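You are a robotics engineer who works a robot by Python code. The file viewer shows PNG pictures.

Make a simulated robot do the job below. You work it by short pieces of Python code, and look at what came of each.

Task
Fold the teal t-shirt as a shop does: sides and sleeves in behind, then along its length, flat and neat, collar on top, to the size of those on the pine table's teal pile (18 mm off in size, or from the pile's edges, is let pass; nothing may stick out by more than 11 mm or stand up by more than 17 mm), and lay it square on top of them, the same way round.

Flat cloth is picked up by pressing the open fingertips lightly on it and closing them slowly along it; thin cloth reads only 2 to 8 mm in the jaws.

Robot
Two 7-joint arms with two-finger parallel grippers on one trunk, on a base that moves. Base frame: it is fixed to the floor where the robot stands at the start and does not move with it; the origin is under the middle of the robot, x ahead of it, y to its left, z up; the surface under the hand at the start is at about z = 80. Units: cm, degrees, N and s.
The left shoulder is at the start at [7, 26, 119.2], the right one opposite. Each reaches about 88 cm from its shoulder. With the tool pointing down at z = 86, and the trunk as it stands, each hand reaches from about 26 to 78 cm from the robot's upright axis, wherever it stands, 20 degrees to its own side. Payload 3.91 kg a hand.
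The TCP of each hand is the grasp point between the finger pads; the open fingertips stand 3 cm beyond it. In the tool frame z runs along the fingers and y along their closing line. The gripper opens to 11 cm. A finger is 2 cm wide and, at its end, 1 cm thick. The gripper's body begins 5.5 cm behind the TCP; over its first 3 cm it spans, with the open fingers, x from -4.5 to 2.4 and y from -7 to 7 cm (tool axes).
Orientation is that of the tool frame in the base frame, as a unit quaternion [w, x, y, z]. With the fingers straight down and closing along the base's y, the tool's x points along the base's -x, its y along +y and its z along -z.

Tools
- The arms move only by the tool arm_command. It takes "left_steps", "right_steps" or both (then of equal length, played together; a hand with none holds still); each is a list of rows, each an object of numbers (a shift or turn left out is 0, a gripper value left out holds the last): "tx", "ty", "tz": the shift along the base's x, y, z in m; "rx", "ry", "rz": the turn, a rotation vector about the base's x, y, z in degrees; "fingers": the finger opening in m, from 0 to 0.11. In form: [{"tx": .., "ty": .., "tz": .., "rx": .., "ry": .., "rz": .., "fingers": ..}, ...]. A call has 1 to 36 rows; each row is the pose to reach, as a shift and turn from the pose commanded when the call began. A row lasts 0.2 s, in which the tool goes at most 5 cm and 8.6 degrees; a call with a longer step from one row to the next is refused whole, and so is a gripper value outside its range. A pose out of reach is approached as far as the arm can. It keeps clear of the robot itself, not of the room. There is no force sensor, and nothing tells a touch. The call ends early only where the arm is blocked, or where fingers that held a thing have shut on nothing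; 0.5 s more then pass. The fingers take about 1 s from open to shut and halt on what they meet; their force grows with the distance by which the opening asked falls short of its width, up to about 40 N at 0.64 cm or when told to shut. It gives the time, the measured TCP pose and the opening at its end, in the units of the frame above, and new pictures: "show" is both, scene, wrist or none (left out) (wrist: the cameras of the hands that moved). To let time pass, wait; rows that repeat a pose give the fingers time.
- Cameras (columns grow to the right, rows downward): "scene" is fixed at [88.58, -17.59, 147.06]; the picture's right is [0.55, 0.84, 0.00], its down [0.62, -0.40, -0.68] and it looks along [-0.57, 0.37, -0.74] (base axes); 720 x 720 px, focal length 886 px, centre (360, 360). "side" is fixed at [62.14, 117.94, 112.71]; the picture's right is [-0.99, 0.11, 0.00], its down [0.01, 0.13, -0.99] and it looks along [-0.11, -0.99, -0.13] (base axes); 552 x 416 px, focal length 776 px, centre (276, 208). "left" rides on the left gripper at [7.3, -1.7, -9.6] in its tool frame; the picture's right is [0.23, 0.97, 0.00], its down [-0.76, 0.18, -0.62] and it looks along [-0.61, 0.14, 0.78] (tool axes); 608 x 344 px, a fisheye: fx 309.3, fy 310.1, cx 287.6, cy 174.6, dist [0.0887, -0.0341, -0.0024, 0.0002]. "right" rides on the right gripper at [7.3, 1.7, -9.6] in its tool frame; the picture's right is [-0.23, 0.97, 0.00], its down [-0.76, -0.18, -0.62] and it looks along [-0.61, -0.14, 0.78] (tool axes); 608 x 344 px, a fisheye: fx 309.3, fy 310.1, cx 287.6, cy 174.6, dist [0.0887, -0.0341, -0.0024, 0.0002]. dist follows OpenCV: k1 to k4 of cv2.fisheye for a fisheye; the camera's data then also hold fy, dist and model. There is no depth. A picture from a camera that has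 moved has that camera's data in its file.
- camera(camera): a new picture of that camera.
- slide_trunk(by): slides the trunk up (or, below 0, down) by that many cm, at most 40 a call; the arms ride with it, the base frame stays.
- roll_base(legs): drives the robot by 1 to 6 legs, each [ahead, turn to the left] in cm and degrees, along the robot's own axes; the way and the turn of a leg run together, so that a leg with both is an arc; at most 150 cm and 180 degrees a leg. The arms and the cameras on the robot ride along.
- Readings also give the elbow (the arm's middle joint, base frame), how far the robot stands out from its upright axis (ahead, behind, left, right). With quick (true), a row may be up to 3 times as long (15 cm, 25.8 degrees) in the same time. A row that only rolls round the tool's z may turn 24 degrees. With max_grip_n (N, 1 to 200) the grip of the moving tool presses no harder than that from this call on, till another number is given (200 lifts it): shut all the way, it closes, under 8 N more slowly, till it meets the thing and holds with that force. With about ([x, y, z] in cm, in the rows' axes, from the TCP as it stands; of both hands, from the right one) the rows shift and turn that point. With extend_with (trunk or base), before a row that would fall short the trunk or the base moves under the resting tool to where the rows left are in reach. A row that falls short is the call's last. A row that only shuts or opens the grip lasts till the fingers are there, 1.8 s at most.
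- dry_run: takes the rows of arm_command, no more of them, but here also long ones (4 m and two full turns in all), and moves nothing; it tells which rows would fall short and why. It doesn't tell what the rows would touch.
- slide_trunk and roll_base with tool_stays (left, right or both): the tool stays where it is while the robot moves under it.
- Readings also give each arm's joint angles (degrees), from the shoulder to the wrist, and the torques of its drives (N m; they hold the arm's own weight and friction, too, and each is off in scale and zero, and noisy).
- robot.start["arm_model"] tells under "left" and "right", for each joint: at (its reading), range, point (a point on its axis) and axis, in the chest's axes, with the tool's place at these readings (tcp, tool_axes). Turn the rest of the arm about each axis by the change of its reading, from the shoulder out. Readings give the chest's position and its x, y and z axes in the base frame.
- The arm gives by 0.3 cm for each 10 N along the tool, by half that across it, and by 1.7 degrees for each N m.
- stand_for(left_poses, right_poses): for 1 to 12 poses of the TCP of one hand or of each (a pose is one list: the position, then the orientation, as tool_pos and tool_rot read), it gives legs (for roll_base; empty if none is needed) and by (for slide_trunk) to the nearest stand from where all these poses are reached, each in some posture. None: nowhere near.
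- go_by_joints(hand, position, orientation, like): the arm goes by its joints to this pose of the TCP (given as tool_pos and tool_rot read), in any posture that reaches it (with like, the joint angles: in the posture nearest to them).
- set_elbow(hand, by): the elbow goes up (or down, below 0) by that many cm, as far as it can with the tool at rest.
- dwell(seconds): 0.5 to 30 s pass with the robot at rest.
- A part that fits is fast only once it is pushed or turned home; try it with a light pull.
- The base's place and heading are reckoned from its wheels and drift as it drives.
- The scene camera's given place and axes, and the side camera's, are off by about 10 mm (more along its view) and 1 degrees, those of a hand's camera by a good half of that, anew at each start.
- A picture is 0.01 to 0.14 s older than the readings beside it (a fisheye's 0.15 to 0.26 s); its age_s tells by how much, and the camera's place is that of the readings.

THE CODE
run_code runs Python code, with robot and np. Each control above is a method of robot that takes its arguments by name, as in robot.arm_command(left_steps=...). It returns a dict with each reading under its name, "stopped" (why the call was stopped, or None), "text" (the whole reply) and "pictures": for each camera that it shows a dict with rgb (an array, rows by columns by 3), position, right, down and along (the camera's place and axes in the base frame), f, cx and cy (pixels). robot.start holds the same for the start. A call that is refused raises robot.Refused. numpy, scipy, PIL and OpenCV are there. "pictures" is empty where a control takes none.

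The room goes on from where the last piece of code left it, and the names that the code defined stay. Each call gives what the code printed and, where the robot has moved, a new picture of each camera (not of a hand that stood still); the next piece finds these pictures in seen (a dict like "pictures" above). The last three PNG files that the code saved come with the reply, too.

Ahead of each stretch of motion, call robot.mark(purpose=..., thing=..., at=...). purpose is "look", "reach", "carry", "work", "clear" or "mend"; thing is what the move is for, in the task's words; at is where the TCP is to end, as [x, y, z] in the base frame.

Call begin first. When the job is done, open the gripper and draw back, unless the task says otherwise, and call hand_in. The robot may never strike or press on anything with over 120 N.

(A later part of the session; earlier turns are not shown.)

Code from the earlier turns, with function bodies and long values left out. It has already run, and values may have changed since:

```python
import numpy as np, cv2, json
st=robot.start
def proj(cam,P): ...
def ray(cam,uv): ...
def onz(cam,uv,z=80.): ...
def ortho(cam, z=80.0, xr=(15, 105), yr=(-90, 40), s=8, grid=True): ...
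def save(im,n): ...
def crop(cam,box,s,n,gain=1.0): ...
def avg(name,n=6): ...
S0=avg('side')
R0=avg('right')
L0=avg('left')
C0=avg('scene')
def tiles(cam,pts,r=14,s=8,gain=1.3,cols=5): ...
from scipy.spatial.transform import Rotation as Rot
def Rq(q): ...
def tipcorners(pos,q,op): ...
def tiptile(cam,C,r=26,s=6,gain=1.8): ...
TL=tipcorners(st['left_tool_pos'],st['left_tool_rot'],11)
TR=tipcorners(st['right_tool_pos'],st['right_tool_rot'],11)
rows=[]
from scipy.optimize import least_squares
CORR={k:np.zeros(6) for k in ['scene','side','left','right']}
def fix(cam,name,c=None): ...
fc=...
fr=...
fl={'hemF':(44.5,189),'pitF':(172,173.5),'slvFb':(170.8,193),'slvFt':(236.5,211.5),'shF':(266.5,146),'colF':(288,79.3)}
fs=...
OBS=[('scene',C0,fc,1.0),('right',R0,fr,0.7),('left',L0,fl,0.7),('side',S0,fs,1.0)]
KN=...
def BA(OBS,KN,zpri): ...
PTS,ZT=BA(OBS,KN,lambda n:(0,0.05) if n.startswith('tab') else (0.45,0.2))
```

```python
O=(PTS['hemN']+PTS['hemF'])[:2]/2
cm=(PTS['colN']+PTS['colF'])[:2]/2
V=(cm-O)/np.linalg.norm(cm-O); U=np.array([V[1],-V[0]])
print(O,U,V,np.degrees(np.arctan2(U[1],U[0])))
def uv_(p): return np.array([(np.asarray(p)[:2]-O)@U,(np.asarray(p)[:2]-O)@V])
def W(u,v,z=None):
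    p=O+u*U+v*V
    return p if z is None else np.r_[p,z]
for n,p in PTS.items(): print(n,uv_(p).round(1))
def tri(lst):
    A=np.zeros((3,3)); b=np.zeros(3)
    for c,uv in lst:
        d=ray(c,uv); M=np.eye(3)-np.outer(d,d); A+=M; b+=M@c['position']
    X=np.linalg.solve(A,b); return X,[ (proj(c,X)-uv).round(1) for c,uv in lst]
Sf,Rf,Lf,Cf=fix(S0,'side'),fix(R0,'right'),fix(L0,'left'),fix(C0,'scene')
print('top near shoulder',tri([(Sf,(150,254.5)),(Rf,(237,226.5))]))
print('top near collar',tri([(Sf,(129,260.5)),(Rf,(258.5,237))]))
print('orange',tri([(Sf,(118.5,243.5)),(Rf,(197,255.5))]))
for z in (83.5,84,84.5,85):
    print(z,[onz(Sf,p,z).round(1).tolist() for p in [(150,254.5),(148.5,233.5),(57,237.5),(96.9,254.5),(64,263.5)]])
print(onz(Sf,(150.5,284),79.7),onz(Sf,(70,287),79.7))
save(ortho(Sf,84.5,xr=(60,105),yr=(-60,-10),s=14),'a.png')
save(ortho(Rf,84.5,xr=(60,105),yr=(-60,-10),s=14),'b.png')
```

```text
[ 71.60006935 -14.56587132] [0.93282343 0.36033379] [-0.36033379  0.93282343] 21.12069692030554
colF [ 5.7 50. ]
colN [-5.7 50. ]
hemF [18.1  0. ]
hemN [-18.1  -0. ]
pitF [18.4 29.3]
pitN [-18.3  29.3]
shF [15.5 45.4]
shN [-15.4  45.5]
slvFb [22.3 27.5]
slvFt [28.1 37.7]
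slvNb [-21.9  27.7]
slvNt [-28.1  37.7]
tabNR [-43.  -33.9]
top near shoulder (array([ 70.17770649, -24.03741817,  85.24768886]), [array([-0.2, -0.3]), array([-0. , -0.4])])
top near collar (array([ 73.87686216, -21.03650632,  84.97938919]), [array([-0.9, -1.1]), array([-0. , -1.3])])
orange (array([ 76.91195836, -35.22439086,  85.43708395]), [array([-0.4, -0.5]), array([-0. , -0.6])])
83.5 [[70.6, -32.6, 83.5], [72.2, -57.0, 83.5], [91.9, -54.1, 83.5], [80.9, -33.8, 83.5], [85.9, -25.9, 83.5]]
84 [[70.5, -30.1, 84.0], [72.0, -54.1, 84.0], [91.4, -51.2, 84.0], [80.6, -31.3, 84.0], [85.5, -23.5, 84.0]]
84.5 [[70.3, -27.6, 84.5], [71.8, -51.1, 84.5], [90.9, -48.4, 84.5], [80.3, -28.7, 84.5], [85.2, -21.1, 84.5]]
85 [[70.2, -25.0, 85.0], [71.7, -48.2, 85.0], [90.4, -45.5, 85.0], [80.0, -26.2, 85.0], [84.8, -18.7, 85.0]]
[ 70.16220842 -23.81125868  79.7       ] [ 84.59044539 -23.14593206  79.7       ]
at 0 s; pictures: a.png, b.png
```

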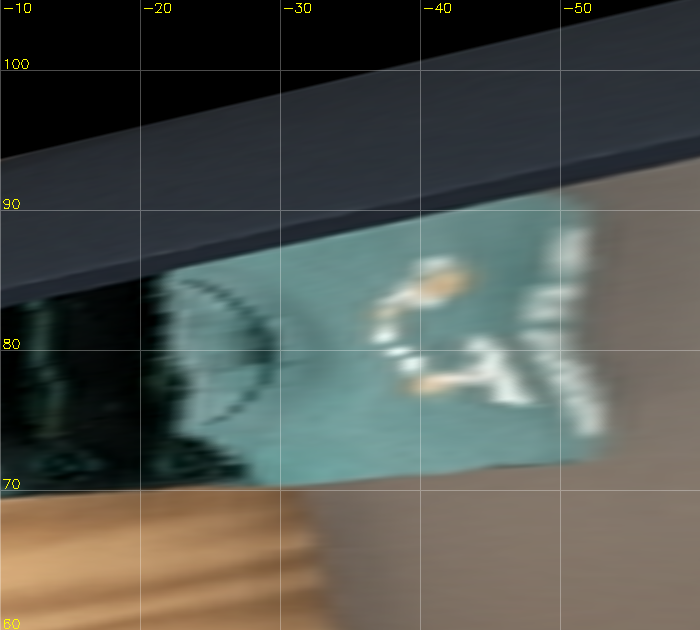

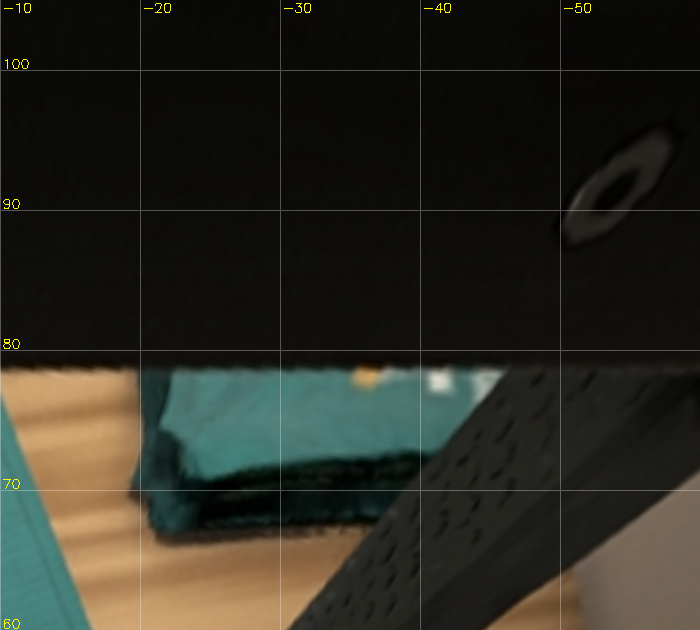

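```python
def ony(cam,uv,y):
    d=ray(cam,uv); t=(y-cam['position'][1])/d[1]; return cam['position']+t*d
print('rails mid',ony(Cf,(79.5,288.5),0.1))
print('table edge',[onz(Cf,p,79.7).round(1) for p in [(414,237),(200,378),(0,511)]])
print('wall/floor',[onz(Rf,p,0).round(1) for p in [(33,124),(50,88),(75,55),(100,25)]])
print('table right edge',[onz(Rf,p,79.7).round(1) for p in [(27,135),(60,170),(104,218)]])
print('table far edge',[onz(Lf,p,79.7).round(1) for p in [(314,245),(220,243),(45,228),(0,222)]])
print('table left edge',[onz(Lf,p,79.7).round(1) for p in [(314,245),(328,120),(341,2)]])
print('chest screen (side, y=15)',[ony(Sf,p,15).round(1) for p in [(470,168),(551,188),(470,15)]])
g=lambda c: np.clip(255*(c['rgb']/255.)**0.5,0,255).astype(np.uint8)
save(cv2.resize(g(C0)[:540,:420],None,fx=2,fy=2,interpolation=cv2.INTER_CUBIC),'a.png')
save(cv2.resize(g(R0)[:240,:304],None,fx=3,fy=3,interpolation=cv2.INTER_CUBIC),'b.png')
save(cv2.resize(g(S0),None,fx=2,fy=2,interpolation=cv2.INTER_CUBIC),'c.png')
```

```text
rails mid [-7.86331745  0.1        63.61165316]
table edge [array([23.9, 33.2, 79.7]), array([30.1,  1.8, 79.7]), array([ 34.7, -20.2,  79.7])]
wall/floor [array([  63. , -155.5,    0. ]), array([  49.2, -129.5,    0. ]), array([  40.1, -105.5,    0. ]), array([ 32.8, -86.4,   0. ])]
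table right edge [array([ 43.7, -61.6,  79.7]), array([ 53.4, -59. ,  79.7]), array([ 68.1, -56.8,  79.7])]
table far edge [array([90.4, 46.5, 79.7]), array([94.2, 28.5, 79.7]), array([102.5, -13.2,  79.7]), array([105.9, -29.6,  79.7])]
table left edge [array([90.4, 46.5, 79.7]), array([63.7, 40.9, 79.7]), array([48.3, 37.9, 79.7])]
chest screen (side, y=15) [array([ 24.3,  15. , 104. ]), array([ 12.5,  15. , 101.1]), array([ 25. ,  15. , 124.5])]
at 0 s; pictures: a.png, b.png, c.png
```

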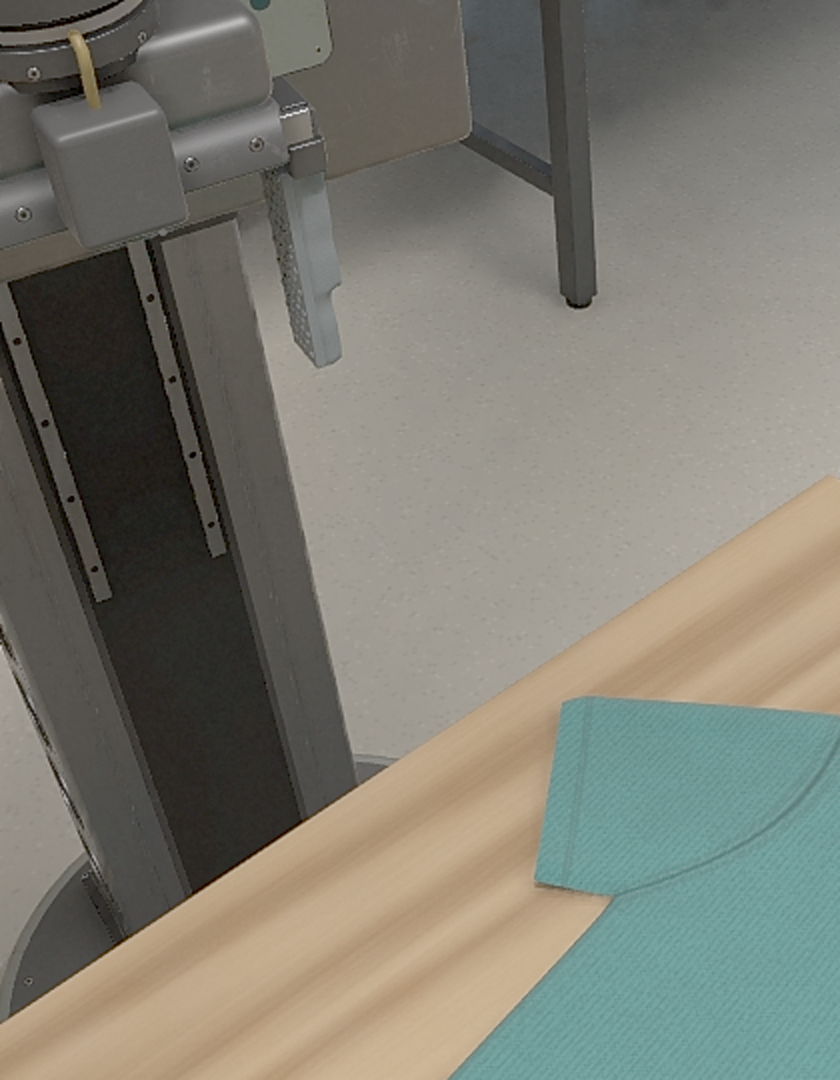

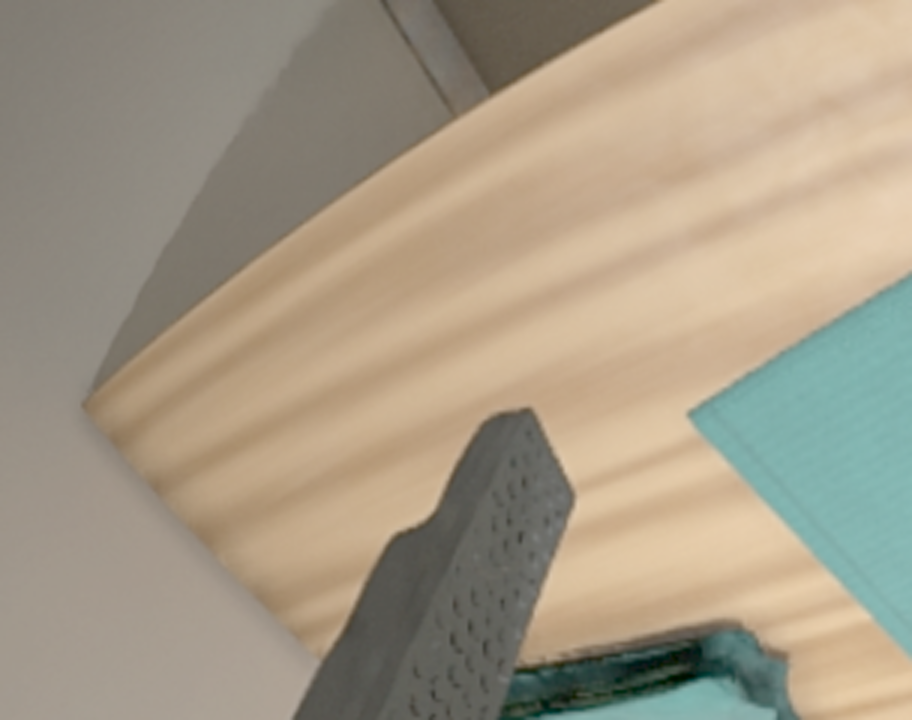

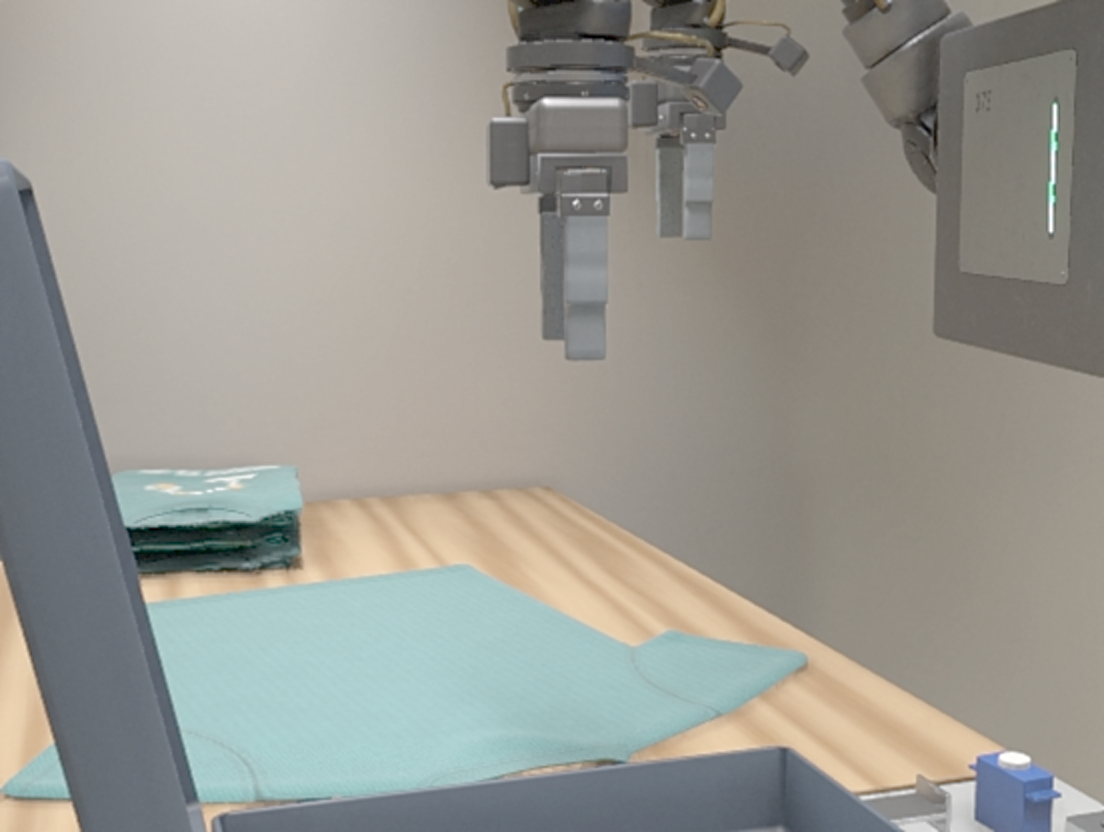

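```python
from scipy.spatial.transform import Slerp
from scipy.interpolate import PchipInterpolator, CubicSpline
CMD={h:(np.array(st[h+'_tool_pos']),Rq(st[h+'_tool_rot'])) for h in('left','right')}
FING={'left':11.,'right':11.}
LAST=st
def Rdown(yaw):  # yaw = heading of the tool's x axis in the base frame
    return Rot.from_euler('z',yaw-180,degrees=True)*Rq([0,0,1,0])
def Rax(ax,deg):
    ax=np.r_[ax,0] if len(ax)==2 else np.asarray(ax,float); return Rot.from_rotvec(np.radians(deg)*ax/np.linalg.norm(ax))
def tcp(tip,R): return np.asarray(tip,float)-R.apply([0,0,3.])
def tipof(h,r=None):
    r=r or LAST; return np.array(r[h+'_tool_pos'])+Rq(r[h+'_tool_rot']).apply([0,0,3.])
def rows_of(h,poses):
    p0,R0=CMD[h]; out=[]
    for p,R,f in poses:
        d=(p-p0)/100; rv=np.degrees((R*R0.inv()).as_rotvec())
        row=dict(tx=float(d[0]),ty=float(d[1]),tz=float(d[2]),rx=float(rv[0]),ry=float(rv[1]),rz=float(rv[2]))
        if f is not None: row['fingers']=float(np.clip(f/100,0,0.11))
        out.append(row)
    return out
def ease(n,k=1.0):
    t=np.arange(1,n+1)/n; return k*(0.5-0.5*np.cos(np.pi*t))+(1-k)*t
def path(h,wps,n,ts=None,k=0.7,start=None):
    # wps: list of (tip position, Rot, fingers or None); smooth path from the commanded pose
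    p0,R0=start or CMD[h]
    P=[p0+R0.apply([0,0,3.])]+[np.asarray(w[0],float) for w in wps]; Rs=[R0]+[w[1] for w in wps]
    F=[FING[h]]
    for w in wps: F.append(F[-1] if w[2] is None else w[2])
    if ts is None:
        d=[max(np.linalg.norm(P[i+1]-P[i])/5,np.degrees((Rs[i+1]*Rs[i].inv()).magnitude())/8.6,1e-3) for i in range(len(wps))]
        ts=np.cumsum(d)/np.sum(d)
    T=np.r_[0,ts]; T[-1]=1; s=np.clip(ease(n,k),0,1)
    pp=PchipInterpolator(T,np.array(P))(s); rr=Slerp(T,Rot.concatenate(Rs))(s); ff=np.interp(s,T,F)
    usef=any(w[2] is not None for w in wps)
    return [(tcp(pp[i],rr[i]),rr[i],float(ff[i]) if usef else None) for i in range(n)]
def chk(h,poses):
    p,R=CMD[h]; m=[0,0]
    for q,S,f in poses:
        m=[max(m[0],np.linalg.norm(q-p)),max(m[1],np.degrees((S*R.inv()).magnitude()))]; p,R=q,S
    return np.round(m,1)
def dry(left=None,right=None):
    kw={}
    for h,ps in(('left',left),('right',right)):
        if ps: kw[h+'_steps']=rows_of(h,ps); print(h,'max step',chk(h,ps))
    r=robot.dry_run(**kw); print(r['text']); return r
def report(r):
    for h in('left','right'):
        e=np.array(r[h+'_tool_pos'])-CMD[h][0]; a=np.degrees((Rq(r[h+'_tool_rot'])*CMD[h][1].inv()).as_rotvec())
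        print(h,'tip',tipof(h,r).round(2),'err',e.round(2),a.round(1),'open',r[h+'_opening'],'\n   q',r[h+'_joint angles'],'tq',r[h+'_joint torques'],'elbow',r[h+'_elbow'])
    print('t',r['t'],'stopped',r['stopped'],'chest',r['chest position'],'base',r['robot x, y, heading'])
def go(left=None,right=None,quiet=False,**kw):
    global LAST
    for h,ps in(('left',left),('right',right)):
        if ps: kw[h+'_steps']=rows_of(h,ps)
    r=robot.arm_command(**kw); LAST=r
    for h,ps in(('left',left),('right',right)):
        if ps:
            CMD[h]=(ps[-1][0],ps[-1][1])
            for p in ps:
                if p[2] is not None: FING[h]=p[2]
    if not quiet or r['stopped']: report(r)
    if r['stopped']: print(r['text'])
    return r
def sync(r):
    global LAST; LAST=r
    for h in('left','right'): CMD[h]=(np.array(r[h+'_tool_pos']),Rq(r[h+'_tool_rot']))
AU=np.degrees(np.arctan2(U[1],U[0])); RV=Rdown(AU+90)
gR=W(-17.2,2.2); gL=W(-25.8,36)
pr=path('right',[(np.r_[52,-21,106],Rdown(140),8.0),(np.r_[gR,88],RV,4.5)],18)
pl=path('left',[(np.r_[42,20,99],Rdown(140),8.0),(np.r_[gL,88],RV,4.5)],18)
print(gR,gL); dry(pl,pr)
```

```text
[ 54.76277196 -18.71140104] [34.56120817  9.71916034]
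left max step [2.7 5.3]
right max step [2.9 5.5]
every row is in reach
at 0 s; pictures: scene, side
```

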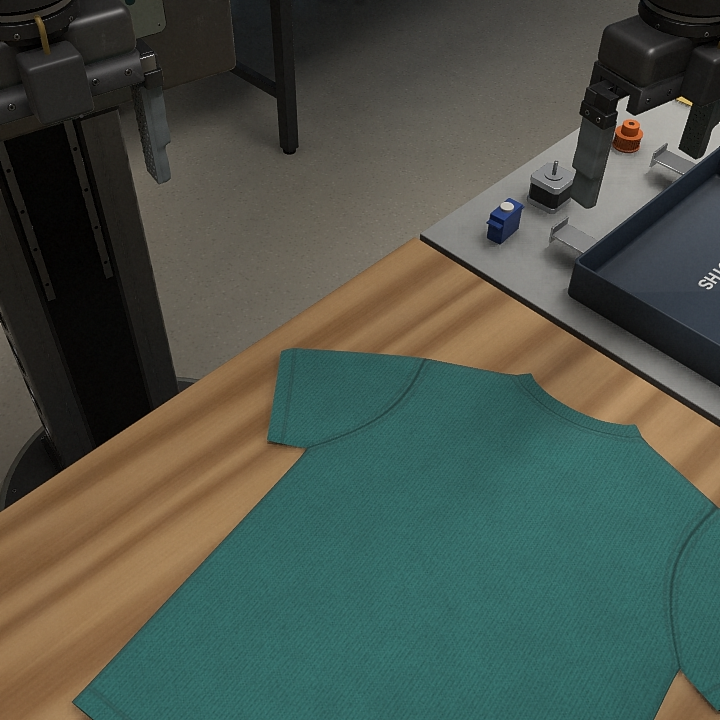

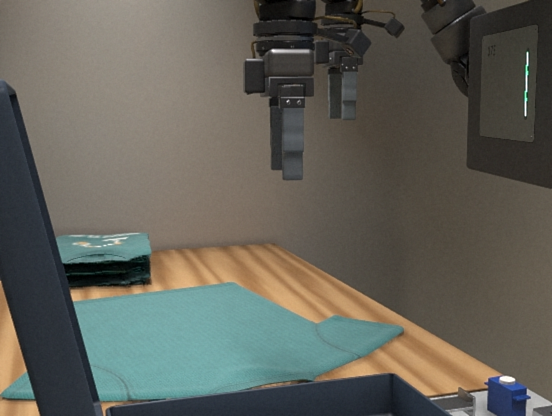

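```python
def camrel(cam,pos,q):
    R=Rq(q).inv(); return dict(p=R.apply(cam['position']-np.array(pos)),B=[R.apply(cam[k]) for k in('right','down','along')])
REL={'right':camrel(R0,st['right_tool_pos'],st['right_tool_rot']),'left':camrel(L0,st['left_tool_pos'],st['left_tool_rot'])}
def camat(h,p,R):
    c=dict(R0 if h=='right' else L0); c['position']=p+R.apply(REL[h]['p'])
    c['right'],c['down'],c['along']=[R.apply(b) for b in REL[h]['B']]; return fix(c,h)
pile=np.array([[70,-23,85],[90,-22,85],[92,-47,85],[72,-48,85]],float)
ims=[]
for tip,yaw,tl in [([56,-22,108],150,0),([62,-24,108],150,0),([60,-24,108],155,8),([64,-26,108],160,0)]:
    R=Rdown(yaw)*Rot.from_euler('y',-tl,degrees=True); c=camat('right',tcp(tip,R),R); im=R0['rgb'].copy()
    cv2.polylines(im,[proj(c,pile).round().astype(np.int32)],True,(255,0,0),2); ims.append(im); print(R.apply([0,0,1]).round(2))
save(np.vstack([np.hstack(ims[:2]),np.hstack(ims[2:])]),'a.png')
```

```text
[ 0.  0. -1.]
[ 0.  0. -1.]
[ 0.13 -0.06 -0.99]
[ 0.  0. -1.]
at 0 s; pictures: a.png
```

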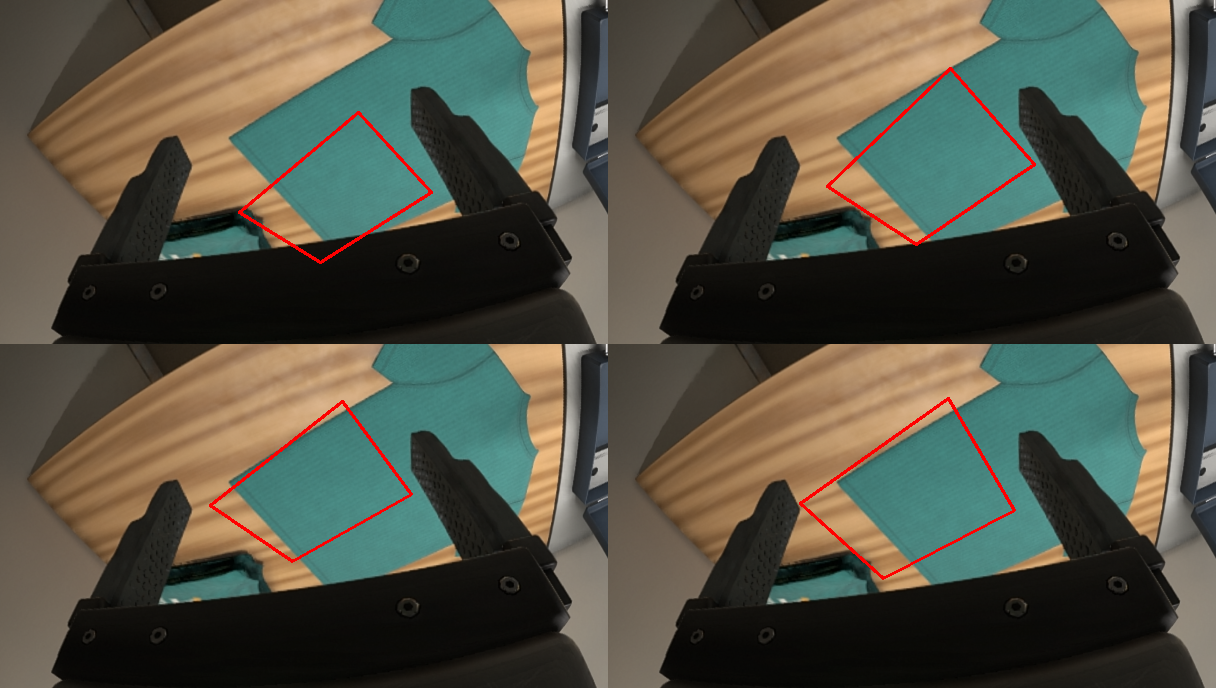

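```python
Rr=Rdown(152)*Rot.from_euler('y',-8,degrees=True)
pr=path('right',[([59,-23,107],Rr,None)],10)
pl=path('left',[([43,21,100],Rdown(145),7.5)],10)
dry(pl,pr)
robot.mark(purpose='reach',thing='teal t-shirt, near hem corner and sleeve (seeing the pile on the way)',at=[float(gR[0]),float(gR[1]),82.8])
r=go(pl,pr)
R1=avg('right',4); L1=avg('left',4); S1=avg('side',3); C1=avg('scene',3); st1=r
save(cv2.resize(R1['rgb'],None,fx=2,fy=2,interpolation=cv2.INTER_CUBIC),'a.png')
save(ortho(fix(R1,'right'),85,xr=(60,105),yr=(-60,-10),s=16),'b.png')
```

```text
left max step [2.2 4.8]
right max step [3.6 4. ]
every row is in reach
left tip [ 42.91  20.98 100.02] err [-0.1  -0.03  0.02] [ 0.2 -0.2  0.2] open 7.5 
   q [126.9, 29.0, -120.6, 127.2, -62.3, 18.7, 149.4] tq [17.74, 0.04, 6.5, -3.49, 0.13, 0.15, 0.13] elbow [35.5, 42.0, 138.6]
right tip [ 58.94 -23.01 106.99] err [-0.05 -0.01 -0.01] [-0.1  0.2  0. ] open 11.0 
   q [133.7, 15.8, -138.1, 93.1, -56.1, 32.1, -171.1] tq [18.81, -0.23, 4.5, -5.08, -0.03, -0.14, 0.09] elbow [35.3, -34.3, 143.1]
t 2.5 stopped None chest [0.0, 0.02, 119.25] base [0.28, 0.14, 0.1]
at 2 s; pictures: scene, right, left, side, a.png, b.png
```

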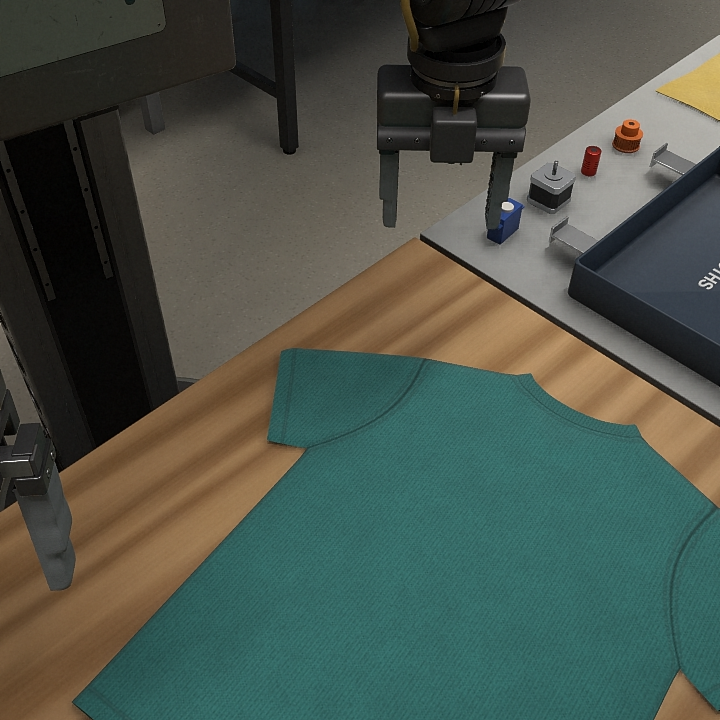

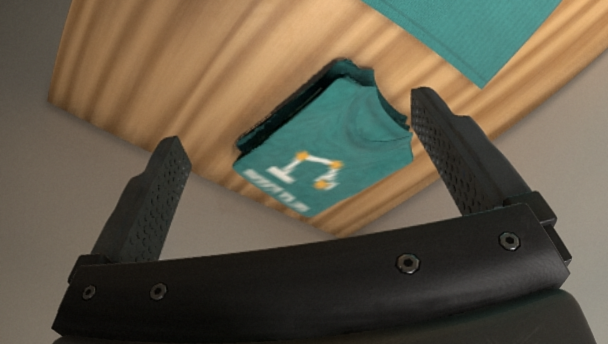

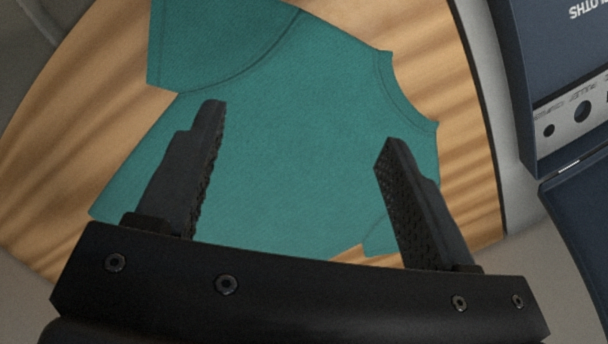

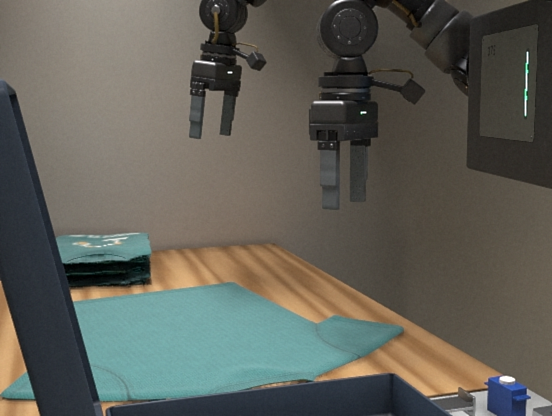

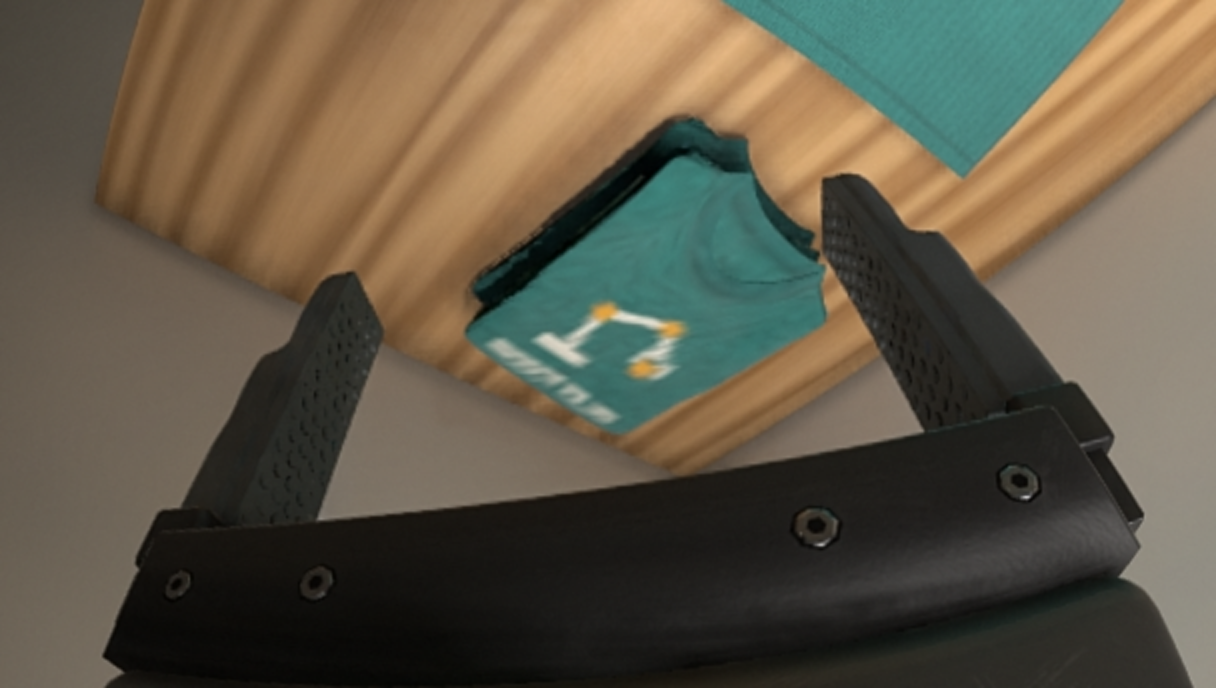

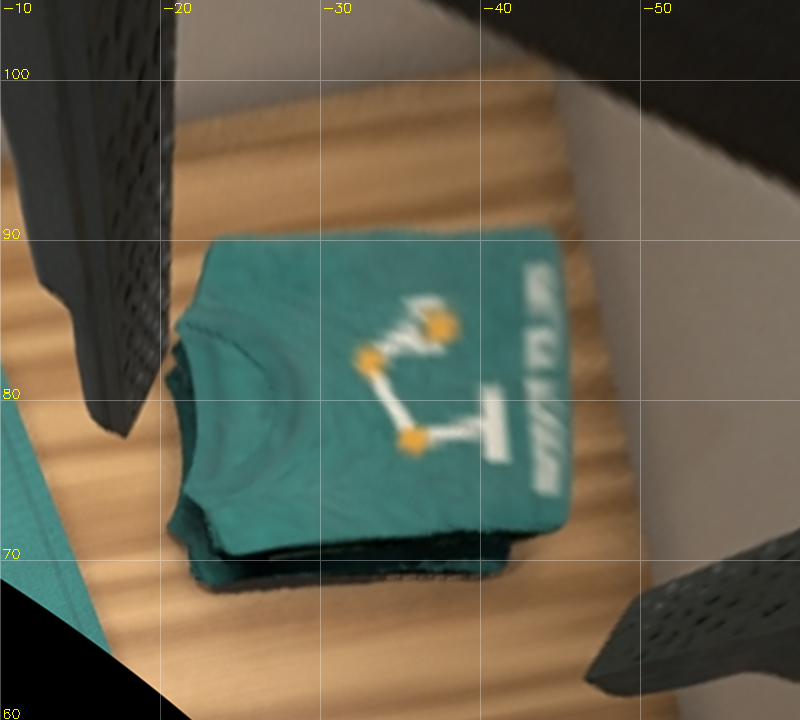

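```python
fr1={'hemF':(481.5,88.5),'tabNR':(47,101),'tabFR':(338,237),'pO1':(302,156),'pO2':(336.5,164.5),'pO3':(321.5,184.5),'pcN':(376,86.5),'pcF':(412,133),'psN':(339,77.5),'psF':(413,159)}
fl1={'slvNb':(146,84),'pitN':(178,93),'shN':(302,9),'colN':(392,51),'colF':(438,122),'hemN':(87,213),'pitF':(363,243),'slvFb':(365,256),'shF':(440,188)}
save(np.vstack([tiles(R1,fr1),tiles(L1,fl1)]),'a.png')
```

```text
at 2 s; pictures: a.png
```

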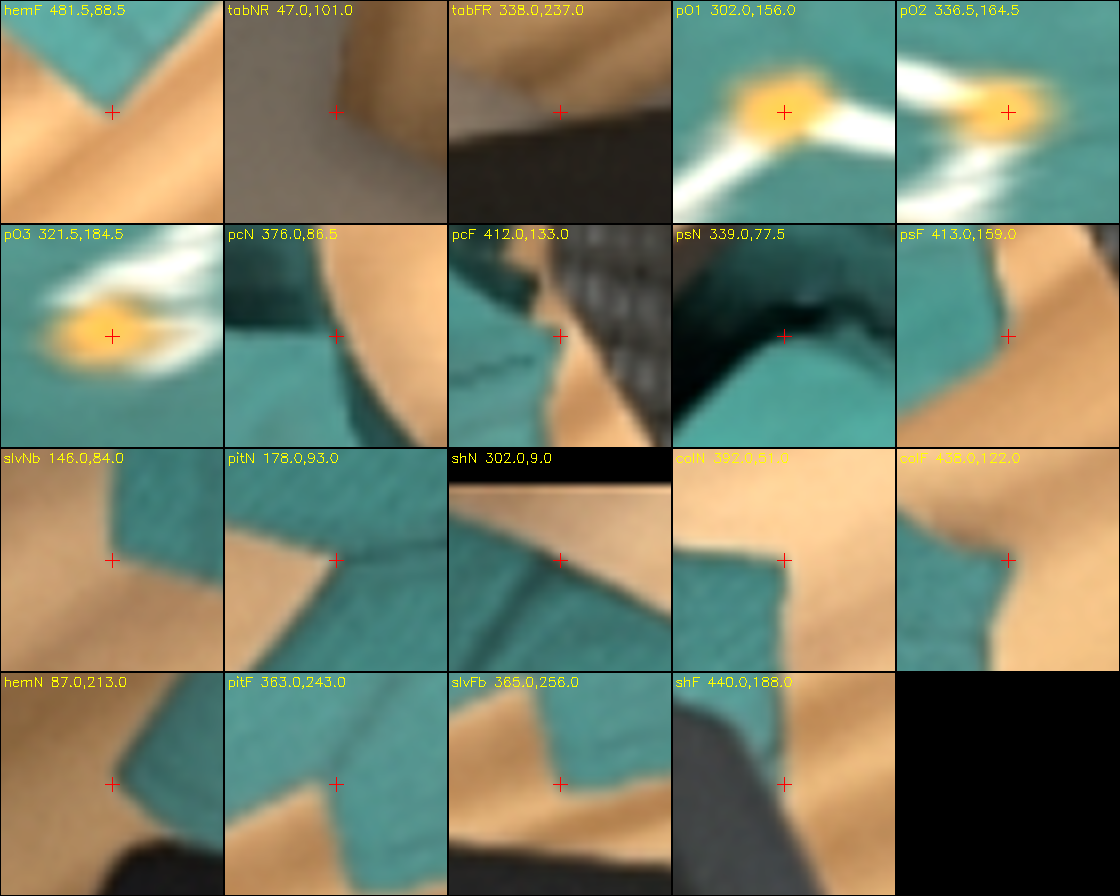

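```python
fr1={'hemF':(481.3,89),'tabNR':(47.3,101),'tabFR':(338,237),'pO1':(301.8,155.5),'pO2':(335.5,164.3),'pO3':(320.3,184.3),'pcN':(376,86),'pcF':(412.6,132.6),'psN':(339.5,77.3),'psF':(412.8,159.5)}
fl1={'slvNb':(145.6,83.5),'pitN':(178.4,92.8),'shN':(301,8.7),'colN':(392.4,51),'colF':(438.6,122),'hemN':(87.5,212.5),'pitF':(361.5,242.5),'slvFb':(365,256.7)}
fr.update({'pO1':(197,255.6),'psN':(237,226.3),'pcN':(258.6,236.7)})
fs.update({'pO1':(118.5,243.5),'psN':(150,254.5),'pcN':(129,260.5),'pO3':(81,243),'pO2':(90,246.3)})
OBS=[('scene',C0,fc,1.0),('right',R0,fr,0.7),('left',L0,fl,0.7),('side',S0,fs,1.0),('right',R1,fr1,0.7),('left',L1,fl1,0.7)]
zp=lambda n:(0,0.05) if n.startswith('tab') else ((5.4,1.0) if n[:2] in('pO','pc','ps') else (0.45,0.2))
PTS,ZT=BA(OBS,KN,zp)
O=(PTS['hemN']+PTS['hemF'])[:2]/2; cm=(PTS['colN']+PTS['colF'])[:2]/2
V=(cm-O)/np.linalg.norm(cm-O); U=np.array([V[1],-V[0]]); AU=np.degrees(np.arctan2(U[1],U[0])); RV=Rdown(AU+90); print(O,AU)
for n,p in PTS.items(): print(n,p.round(2),uv_(p).round(1))
save(ortho(fix(R1,'right'),PTS['pO1'][2],xr=(65,95),yr=(-50,-15),s=24),'b.png')
```

```text
scene {'hemN': [0.8, 0.2], 'pitN': [0.1, 0.4], 'slvNb': [-0.3, -1.5], 'slvNt': [0.2, 0.4], 'shN': [0.8, -0.3], 'colN': [-0.8, -0.2], 'colF': [-0.2, 1.0], 'pitF': [-0.1, -0.1], 'shF': [0.3, 0.3]}
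right {'hemN': [-0.6, 0.4], 'pitN': [0.2, -0.0], 'slvNb': [-0.7, 0.3], 'colN': [0.2, 0.3], 'colF': [0.9, 1.1], 'tabNR': [-0.0, -0.5], 'shN': [-0.2, -0.8], 'shF': [0.2, -0.4], 'pO1': [-0.6, -0.0], 'psN': [-0.1, 0.1], 'pcN': [-0.3, 0.3]}
left {'hemF': [-0.1, 0.5], 'pitF': [0.1, -0.1], 'slvFb': [0.1, -0.4], 'slvFt': [0.0, 0.2], 'shF': [-0.1, -0.1], 'colF': [-0.2, -1.0]}
side {'hemN': [1.2, 0.3], 'pitN': [1.0, 0.1], 'slvNb': [-1.6, 1.4], 'slvNt': [0.5, -0.7], 'colN': [-0.3, 0.5], 'tabNR': [1.0, 0.2], 'shN': [-0.6, -0.0], 'shF': [0.1, -0.5], 'slvFt': [0.2, -0.0], 'pO1': [-0.7, -0.4], 'psN': [-0.0, 0.1], 'pcN': [-2.3, -0.8], 'pO3': [0.4, 0.4], 'pO2': [0.4, 0.4]}
right {'hemF': [-0.2, -0.3], 'tabNR': [0.5, 0.4], 'tabFR': [-0.0, 0.0], 'pO1': [0.2, -0.4], 'pO2': [0.1, 0.2], 'pO3': [0.1, 0.2], 'pcN': [-0.2, -0.8], 'pcF': [0.0, 0.0], 'psN': [0.1, -0.1], 'psF': [0.0, 0.0]}
left {'slvNb': [0.3, -0.3], 'pitN': [-0.1, 0.3], 'shN': [-0.2, 0.2], 'colN': [0.1, -0.0], 'colF': [0.4, -0.1], 'hemN': [-0.3, -0.1], 'pitF': [0.1, 0.4], 'slvFb': [0.1, 0.5]}
scene [-1.1 -0.2] scene [0.7 0.4] scene [-0.7 -0.8] scene [-0.3  0.1] side [ 0.1 -0.2] side [ 0.5 -0.1] side [ 0.3 -0. ] side [-0.4  0.1] side [-0.3  0.2] side [-0.2 -0.6] side [-0.3 -0.5] left [-0.2 -1.2] left [-1.7  0.7] left [ 1.1 -1. ] left [-0.1  1.7] right [-0.4 -0.4] right [-0.4  0. ] right [ 0.4 -0.9] right [1.3 2.1] 
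zt 79.54090058177731 0.10425944603813084
{'scene': [-0.24, 0.03, -0.29, 0.1, 0.48, -0.05], 'side': [-0.1, -0.64, -0.68, -0.31, 0.04, 0.12], 'left': [-0.75, -0.4, 0.27, -0.39, -0.11, -0.03], 'right': [-0.27, -0.02, 0.27, -0.43, 0.07, -0.5]}
[ 71.76373448 -14.58815164] 21.2022031934191
colF [59.02 34.2  80.  ] [ 5.8 50.1]
colN [48.23 30.14 80.  ] [-5.8 50.2]
hemF [88.75 -8.03 79.96] [18.2 -0. ]
hemN [ 54.77 -21.14  80.02] [-18.2   0. ]
pO1 [ 77.22 -35.58  85.24] [ -2.5 -21.5]
pO2 [ 82.25 -33.02  85.12] [  3.1 -21. ]
pO3 [ 84.57 -37.58  84.96] [  3.6 -26.1]
pcF [ 84.61 -20.83  84.94] [  9.7 -10.5]
pcN [ 74.34 -21.27  84.77] [-0.  -7.2]
pitF [78.34 19.5  79.89] [18.5 29.4]
pitN [43.97  6.22 79.97] [-18.4  29.5]
psF [ 89.79 -23.13  84.94] [ 13.7 -14.5]
psN [ 70.33 -24.18  85.04] [-4.8 -8.4]
shF [69.82 33.5  79.94] [15.6 45.5]
shN [40.84 22.41 79.99] [-15.5  45.7]
slvFb [82.66 19.24 79.94] [22.4 27.6]
slvFt [84.47 30.88 79.92] [28.3 37.8]
slvNb [41.18  3.4  80.16] [-22.   27.8]
slvNt [31.73 10.48 79.93] [-28.3  37.8]
tabFR [108.17 -48.85  79.54] [ 21.5 -45.1]
tabNR [ 43.54 -61.76  79.55] [-43.4 -33.8]
at 2 s; pictures: b.png
```

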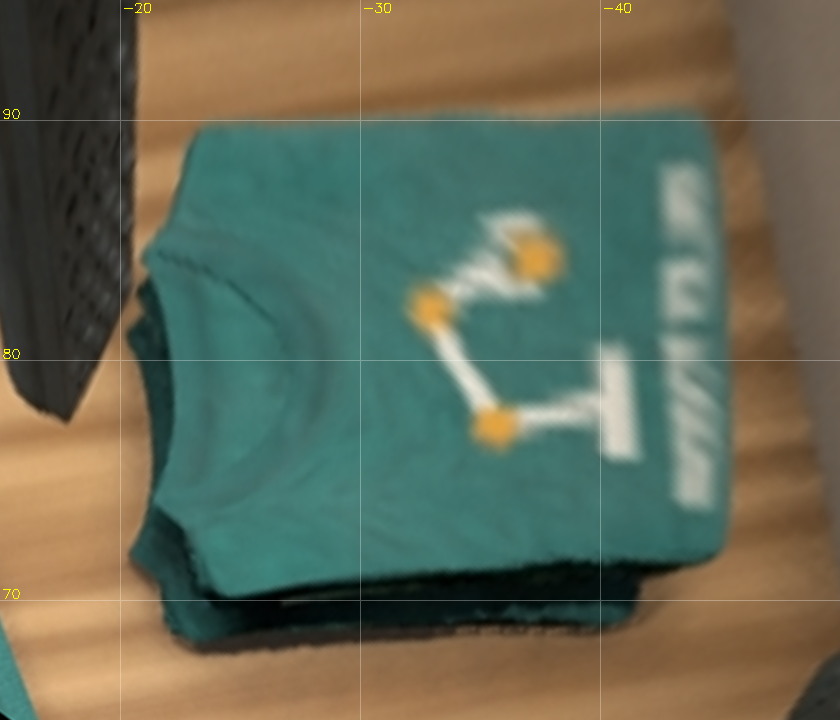

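```python
OP=4.4
# inner finger's pad 3.4 cm inside the edge, outer finger just outside it
uR0=-18.25+3.4; uL0=-27.2+3.8; vR=2.0; vL=36.0
gR=W(uR0-OP/2,vR); gL=W(uL0-OP/2,vL)
pr=path('right',[(np.r_[gR+[0.8,-0.8],92],Rdown(AU+98),5.5),(np.r_[gR,82.5],RV,OP)],12)
pl=path('left',[(np.r_[gL+[1.0,1.5],89],Rdown(AU+96),5.0),(np.r_[gL,82.5],RV,OP)],12)
dry(pl,pr)
r=go(pl,pr)
R2=avg('right',3); L2=avg('left',3); S2=avg('side',3); C2=avg('scene',3); st2=r
def mark_tips(im,cam,h,r,zs=None):
    T=tipcorners(r[h+'_tool_pos'],r[h+'_tool_rot'],r[h+'_opening'])
    for C in T.values():
        cv2.polylines(im,[(proj(cam,C)*2).round().astype(np.int32)],True,(255,0,0),1)
        if zs is not None:
            D=C.copy(); D[:,2]=zs; cv2.polylines(im,[(proj(cam,D)*2).round().astype(np.int32)],True,(255,255,0),1)
    return im
def x2(c): return cv2.warpAffine(np.clip(255*(c['rgb']/255.)**0.8,0,255).astype(np.uint8),np.array([[2.,0,0],[0,2,0]]),(c['rgb'].shape[1]*2,c['rgb'].shape[0]*2),flags=cv2.INTER_CUBIC)
save(mark_tips(x2(R2),fix(R2,'right'),'right',r,80),'a.png'); save(mark_tips(x2(L2),fix(L2,'left'),'left',r,80),'b.png')
```

```text
left max step [2.6 4.5]
right max step [2.9 5.8]
every row is in reach
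left tip [34.8   9.71 82.49] err [-0.07 -0.02 -0.01] [ 0.1  0.2 -0. ] open 4.3 
   q [101.1, 5.0, -123.1, 129.2, -57.7, -10.2, 139.1] tq [19.38, 2.26, 6.38, 1.56, 0.13, 0.01, 0.27] elbow [44.5, 26.7, 124.9]
right tip [ 55.15 -18.91  82.46] err [ 0.01 -0.01 -0.04] [-0.2 -0.   0.1] open 4.4 
   q [100.8, 18.3, -126.6, 91.8, -56.6, 9.2, -128.3] tq [21.13, 1.22, 6.22, -1.71, 0.08, 0.11, 0.02] elbow [43.4, -35.5, 124.3]
t 5.5 stopped None chest [0.01, -0.01, 119.22] base [0.28, 0.14, 0.1]
at 6 s; pictures: scene, right, left, side, a.png, b.png
```

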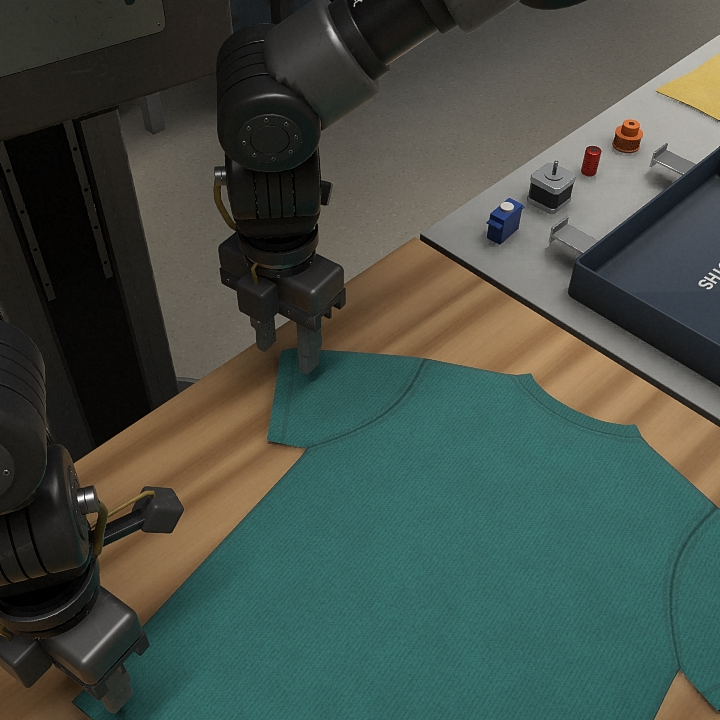

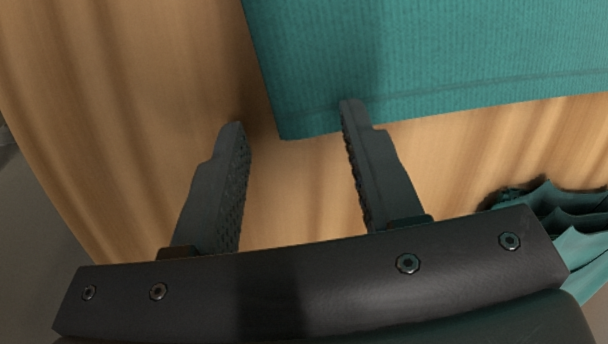

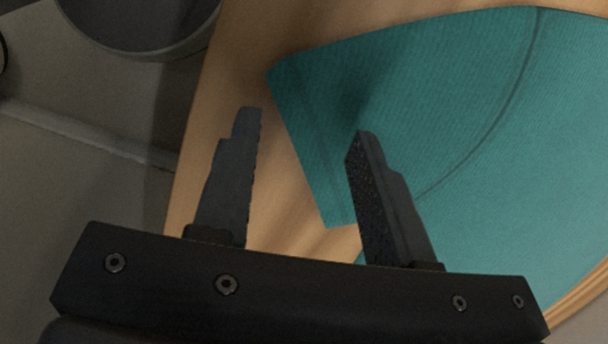

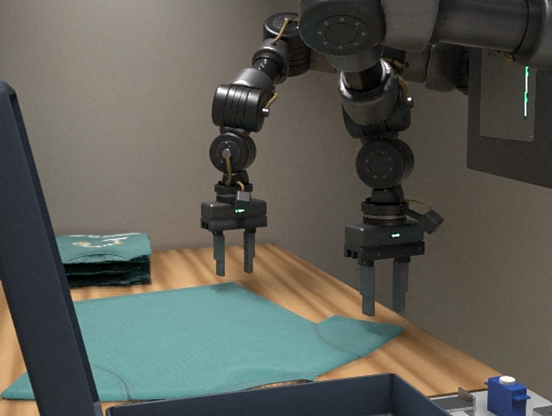

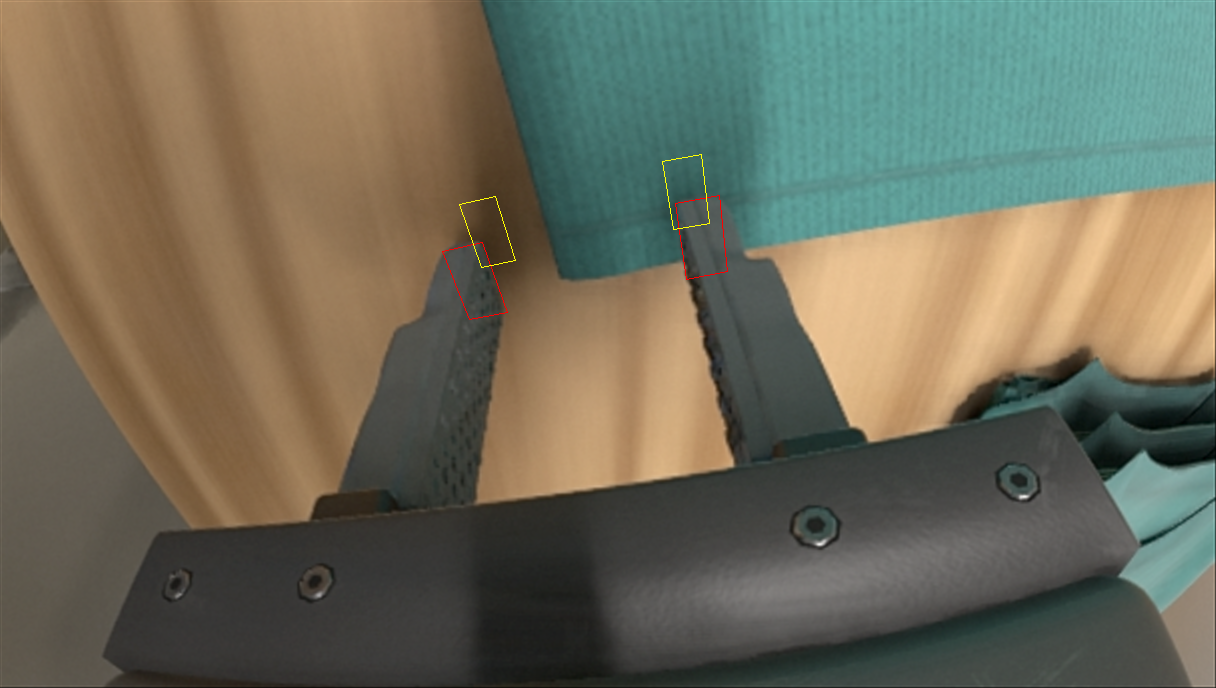

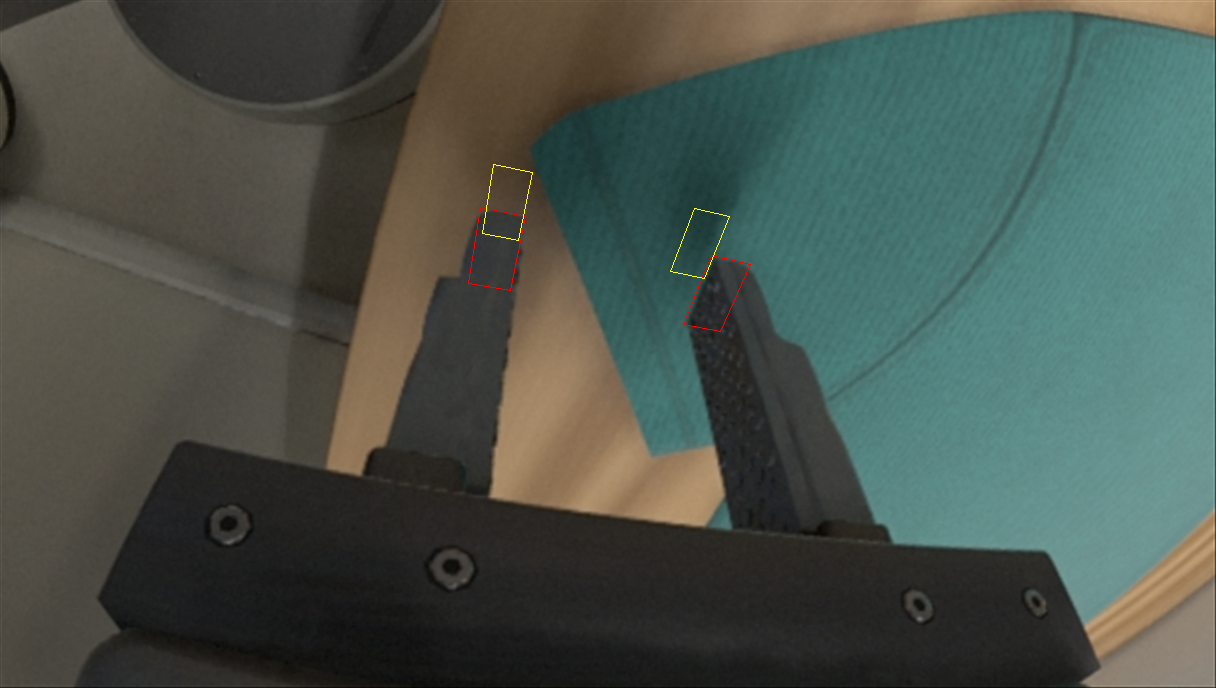

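```python
fr2={'hemN':(280.3,139.2)}; fl2={'slvNt':(266,74.5),'slvNb':(326,227.8),'shN':(538.5,6.5)}
OBS+= [('right',R2,fr2,1.0),('left',L2,fl2,1.0)]
PTS,ZT=BA(OBS,KN,zp)
for n in('hemN','slvNt','slvNb'): print(n,PTS[n].round(2))
```

```text
scene {'hemN': [1.0, 0.0], 'pitN': [-0.0, 0.3], 'slvNb': [-0.1, -1.7], 'slvNt': [0.5, 0.9], 'shN': [0.5, -0.4], 'colN': [-1.1, -0.3], 'colF': [-0.2, 1.0], 'pitF': [0.1, -0.1], 'shF': [0.4, 0.1]}
right {'hemN': [-0.3, 0.2], 'pitN': [0.2, -0.0], 'slvNb': [-0.3, 0.5], 'colN': [0.1, 0.3], 'colF': [0.8, 0.9], 'tabNR': [-0.1, -0.2], 'shN': [-0.3, -0.6], 'shF': [0.2, -0.6], 'pO1': [-0.7, 0.0], 'psN': [-0.3, 0.1], 'pcN': [-0.5, 0.3]}
left {'hemF': [-0.3, 0.5], 'pitF': [-0.2, -0.2], 'slvFb': [-0.1, -0.3], 'slvFt': [-0.0, 0.0], 'shF': [-0.2, -0.1], 'colF': [-0.3, -1.1]}
side {'hemN': [1.4, 0.6], 'pitN': [1.2, 0.2], 'slvNb': [-1.5, 1.3], 'slvNt': [-0.8, -1.6], 'colN': [-0.1, 0.6], 'tabNR': [1.1, 0.3], 'shN': [-0.5, -0.3], 'shF': [-0.1, -0.4], 'slvFt': [0.0, 0.0], 'pO1': [-0.6, -0.4], 'psN': [-0.0, 0.1], 'pcN': [-2.3, -0.7], 'pO3': [0.5, 0.5], 'pO2': [0.4, 0.4]}
right {'hemF': [-0.1, -0.3], 'tabNR': [0.5, 0.3], 'tabFR': [0.0, -0.0], 'pO1': [0.2, -0.4], 'pO2': [0.1, 0.2], 'pO3': [0.1, 0.2], 'pcN': [-0.1, -0.9], 'pcF': [0.0, 0.0], 'psN': [0.1, -0.1], 'psF': [-0.0, -0.0]}
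left {'slvNb': [0.5, 0.1], 'pitN': [-0.1, 0.4], 'shN': [-0.1, 0.7], 'colN': [0.3, 0.2], 'colF': [0.6, -0.0], 'hemN': [-0.2, -0.3], 'pitF': [0.2, 0.2], 'slvFb': [0.2, 0.4]}
right {'hemN': [0.1, 0.6]}
left {'slvNt': [-0.4, -0.5], 'slvNb': [-0.9, -0.2], 'shN': [-0.0, -0.5]}
scene [-0.8  0.1] scene [0.9 0.8] scene [-1.1 -0.9] scene [-0.6  0. ] side [ 0.2 -0.1] side [ 0.7 -0. ] side [0.4 0.1] side [-0.1 -0. ] side [-0.   0.1] side [ 0.1 -0.7] side [-0.  -0.6] left [ 0.3 -0.9] left [-1.3  0.9] left [ 1.5 -0.7] left [0.2 2. ] right [-0.5 -0.6] right [-0.6 -0.2] right [ 0.3 -1. ] right [1.2 1.9] 
zt 79.64645922867591 0.09150341324510695
{'scene': [-0.36, -0.1, -0.19, 0.01, 0.59, -0.1], 'side': [-0.07, -0.61, -0.36, -0.28, 0.01, 0.24], 'left': [-0.79, -0.47, 0.28, -0.59, -0.05, -0.02], 'right': [-0.28, -0.04, 0.27, -0.55, 0.12, -0.46]}
hemN [ 54.81 -21.05  80.1 ]
slvNt [32.04 10.42 80.12]
slvNb [41.27  3.45 80.26]
at 6 s; pictures: none, as the robot has not moved
```

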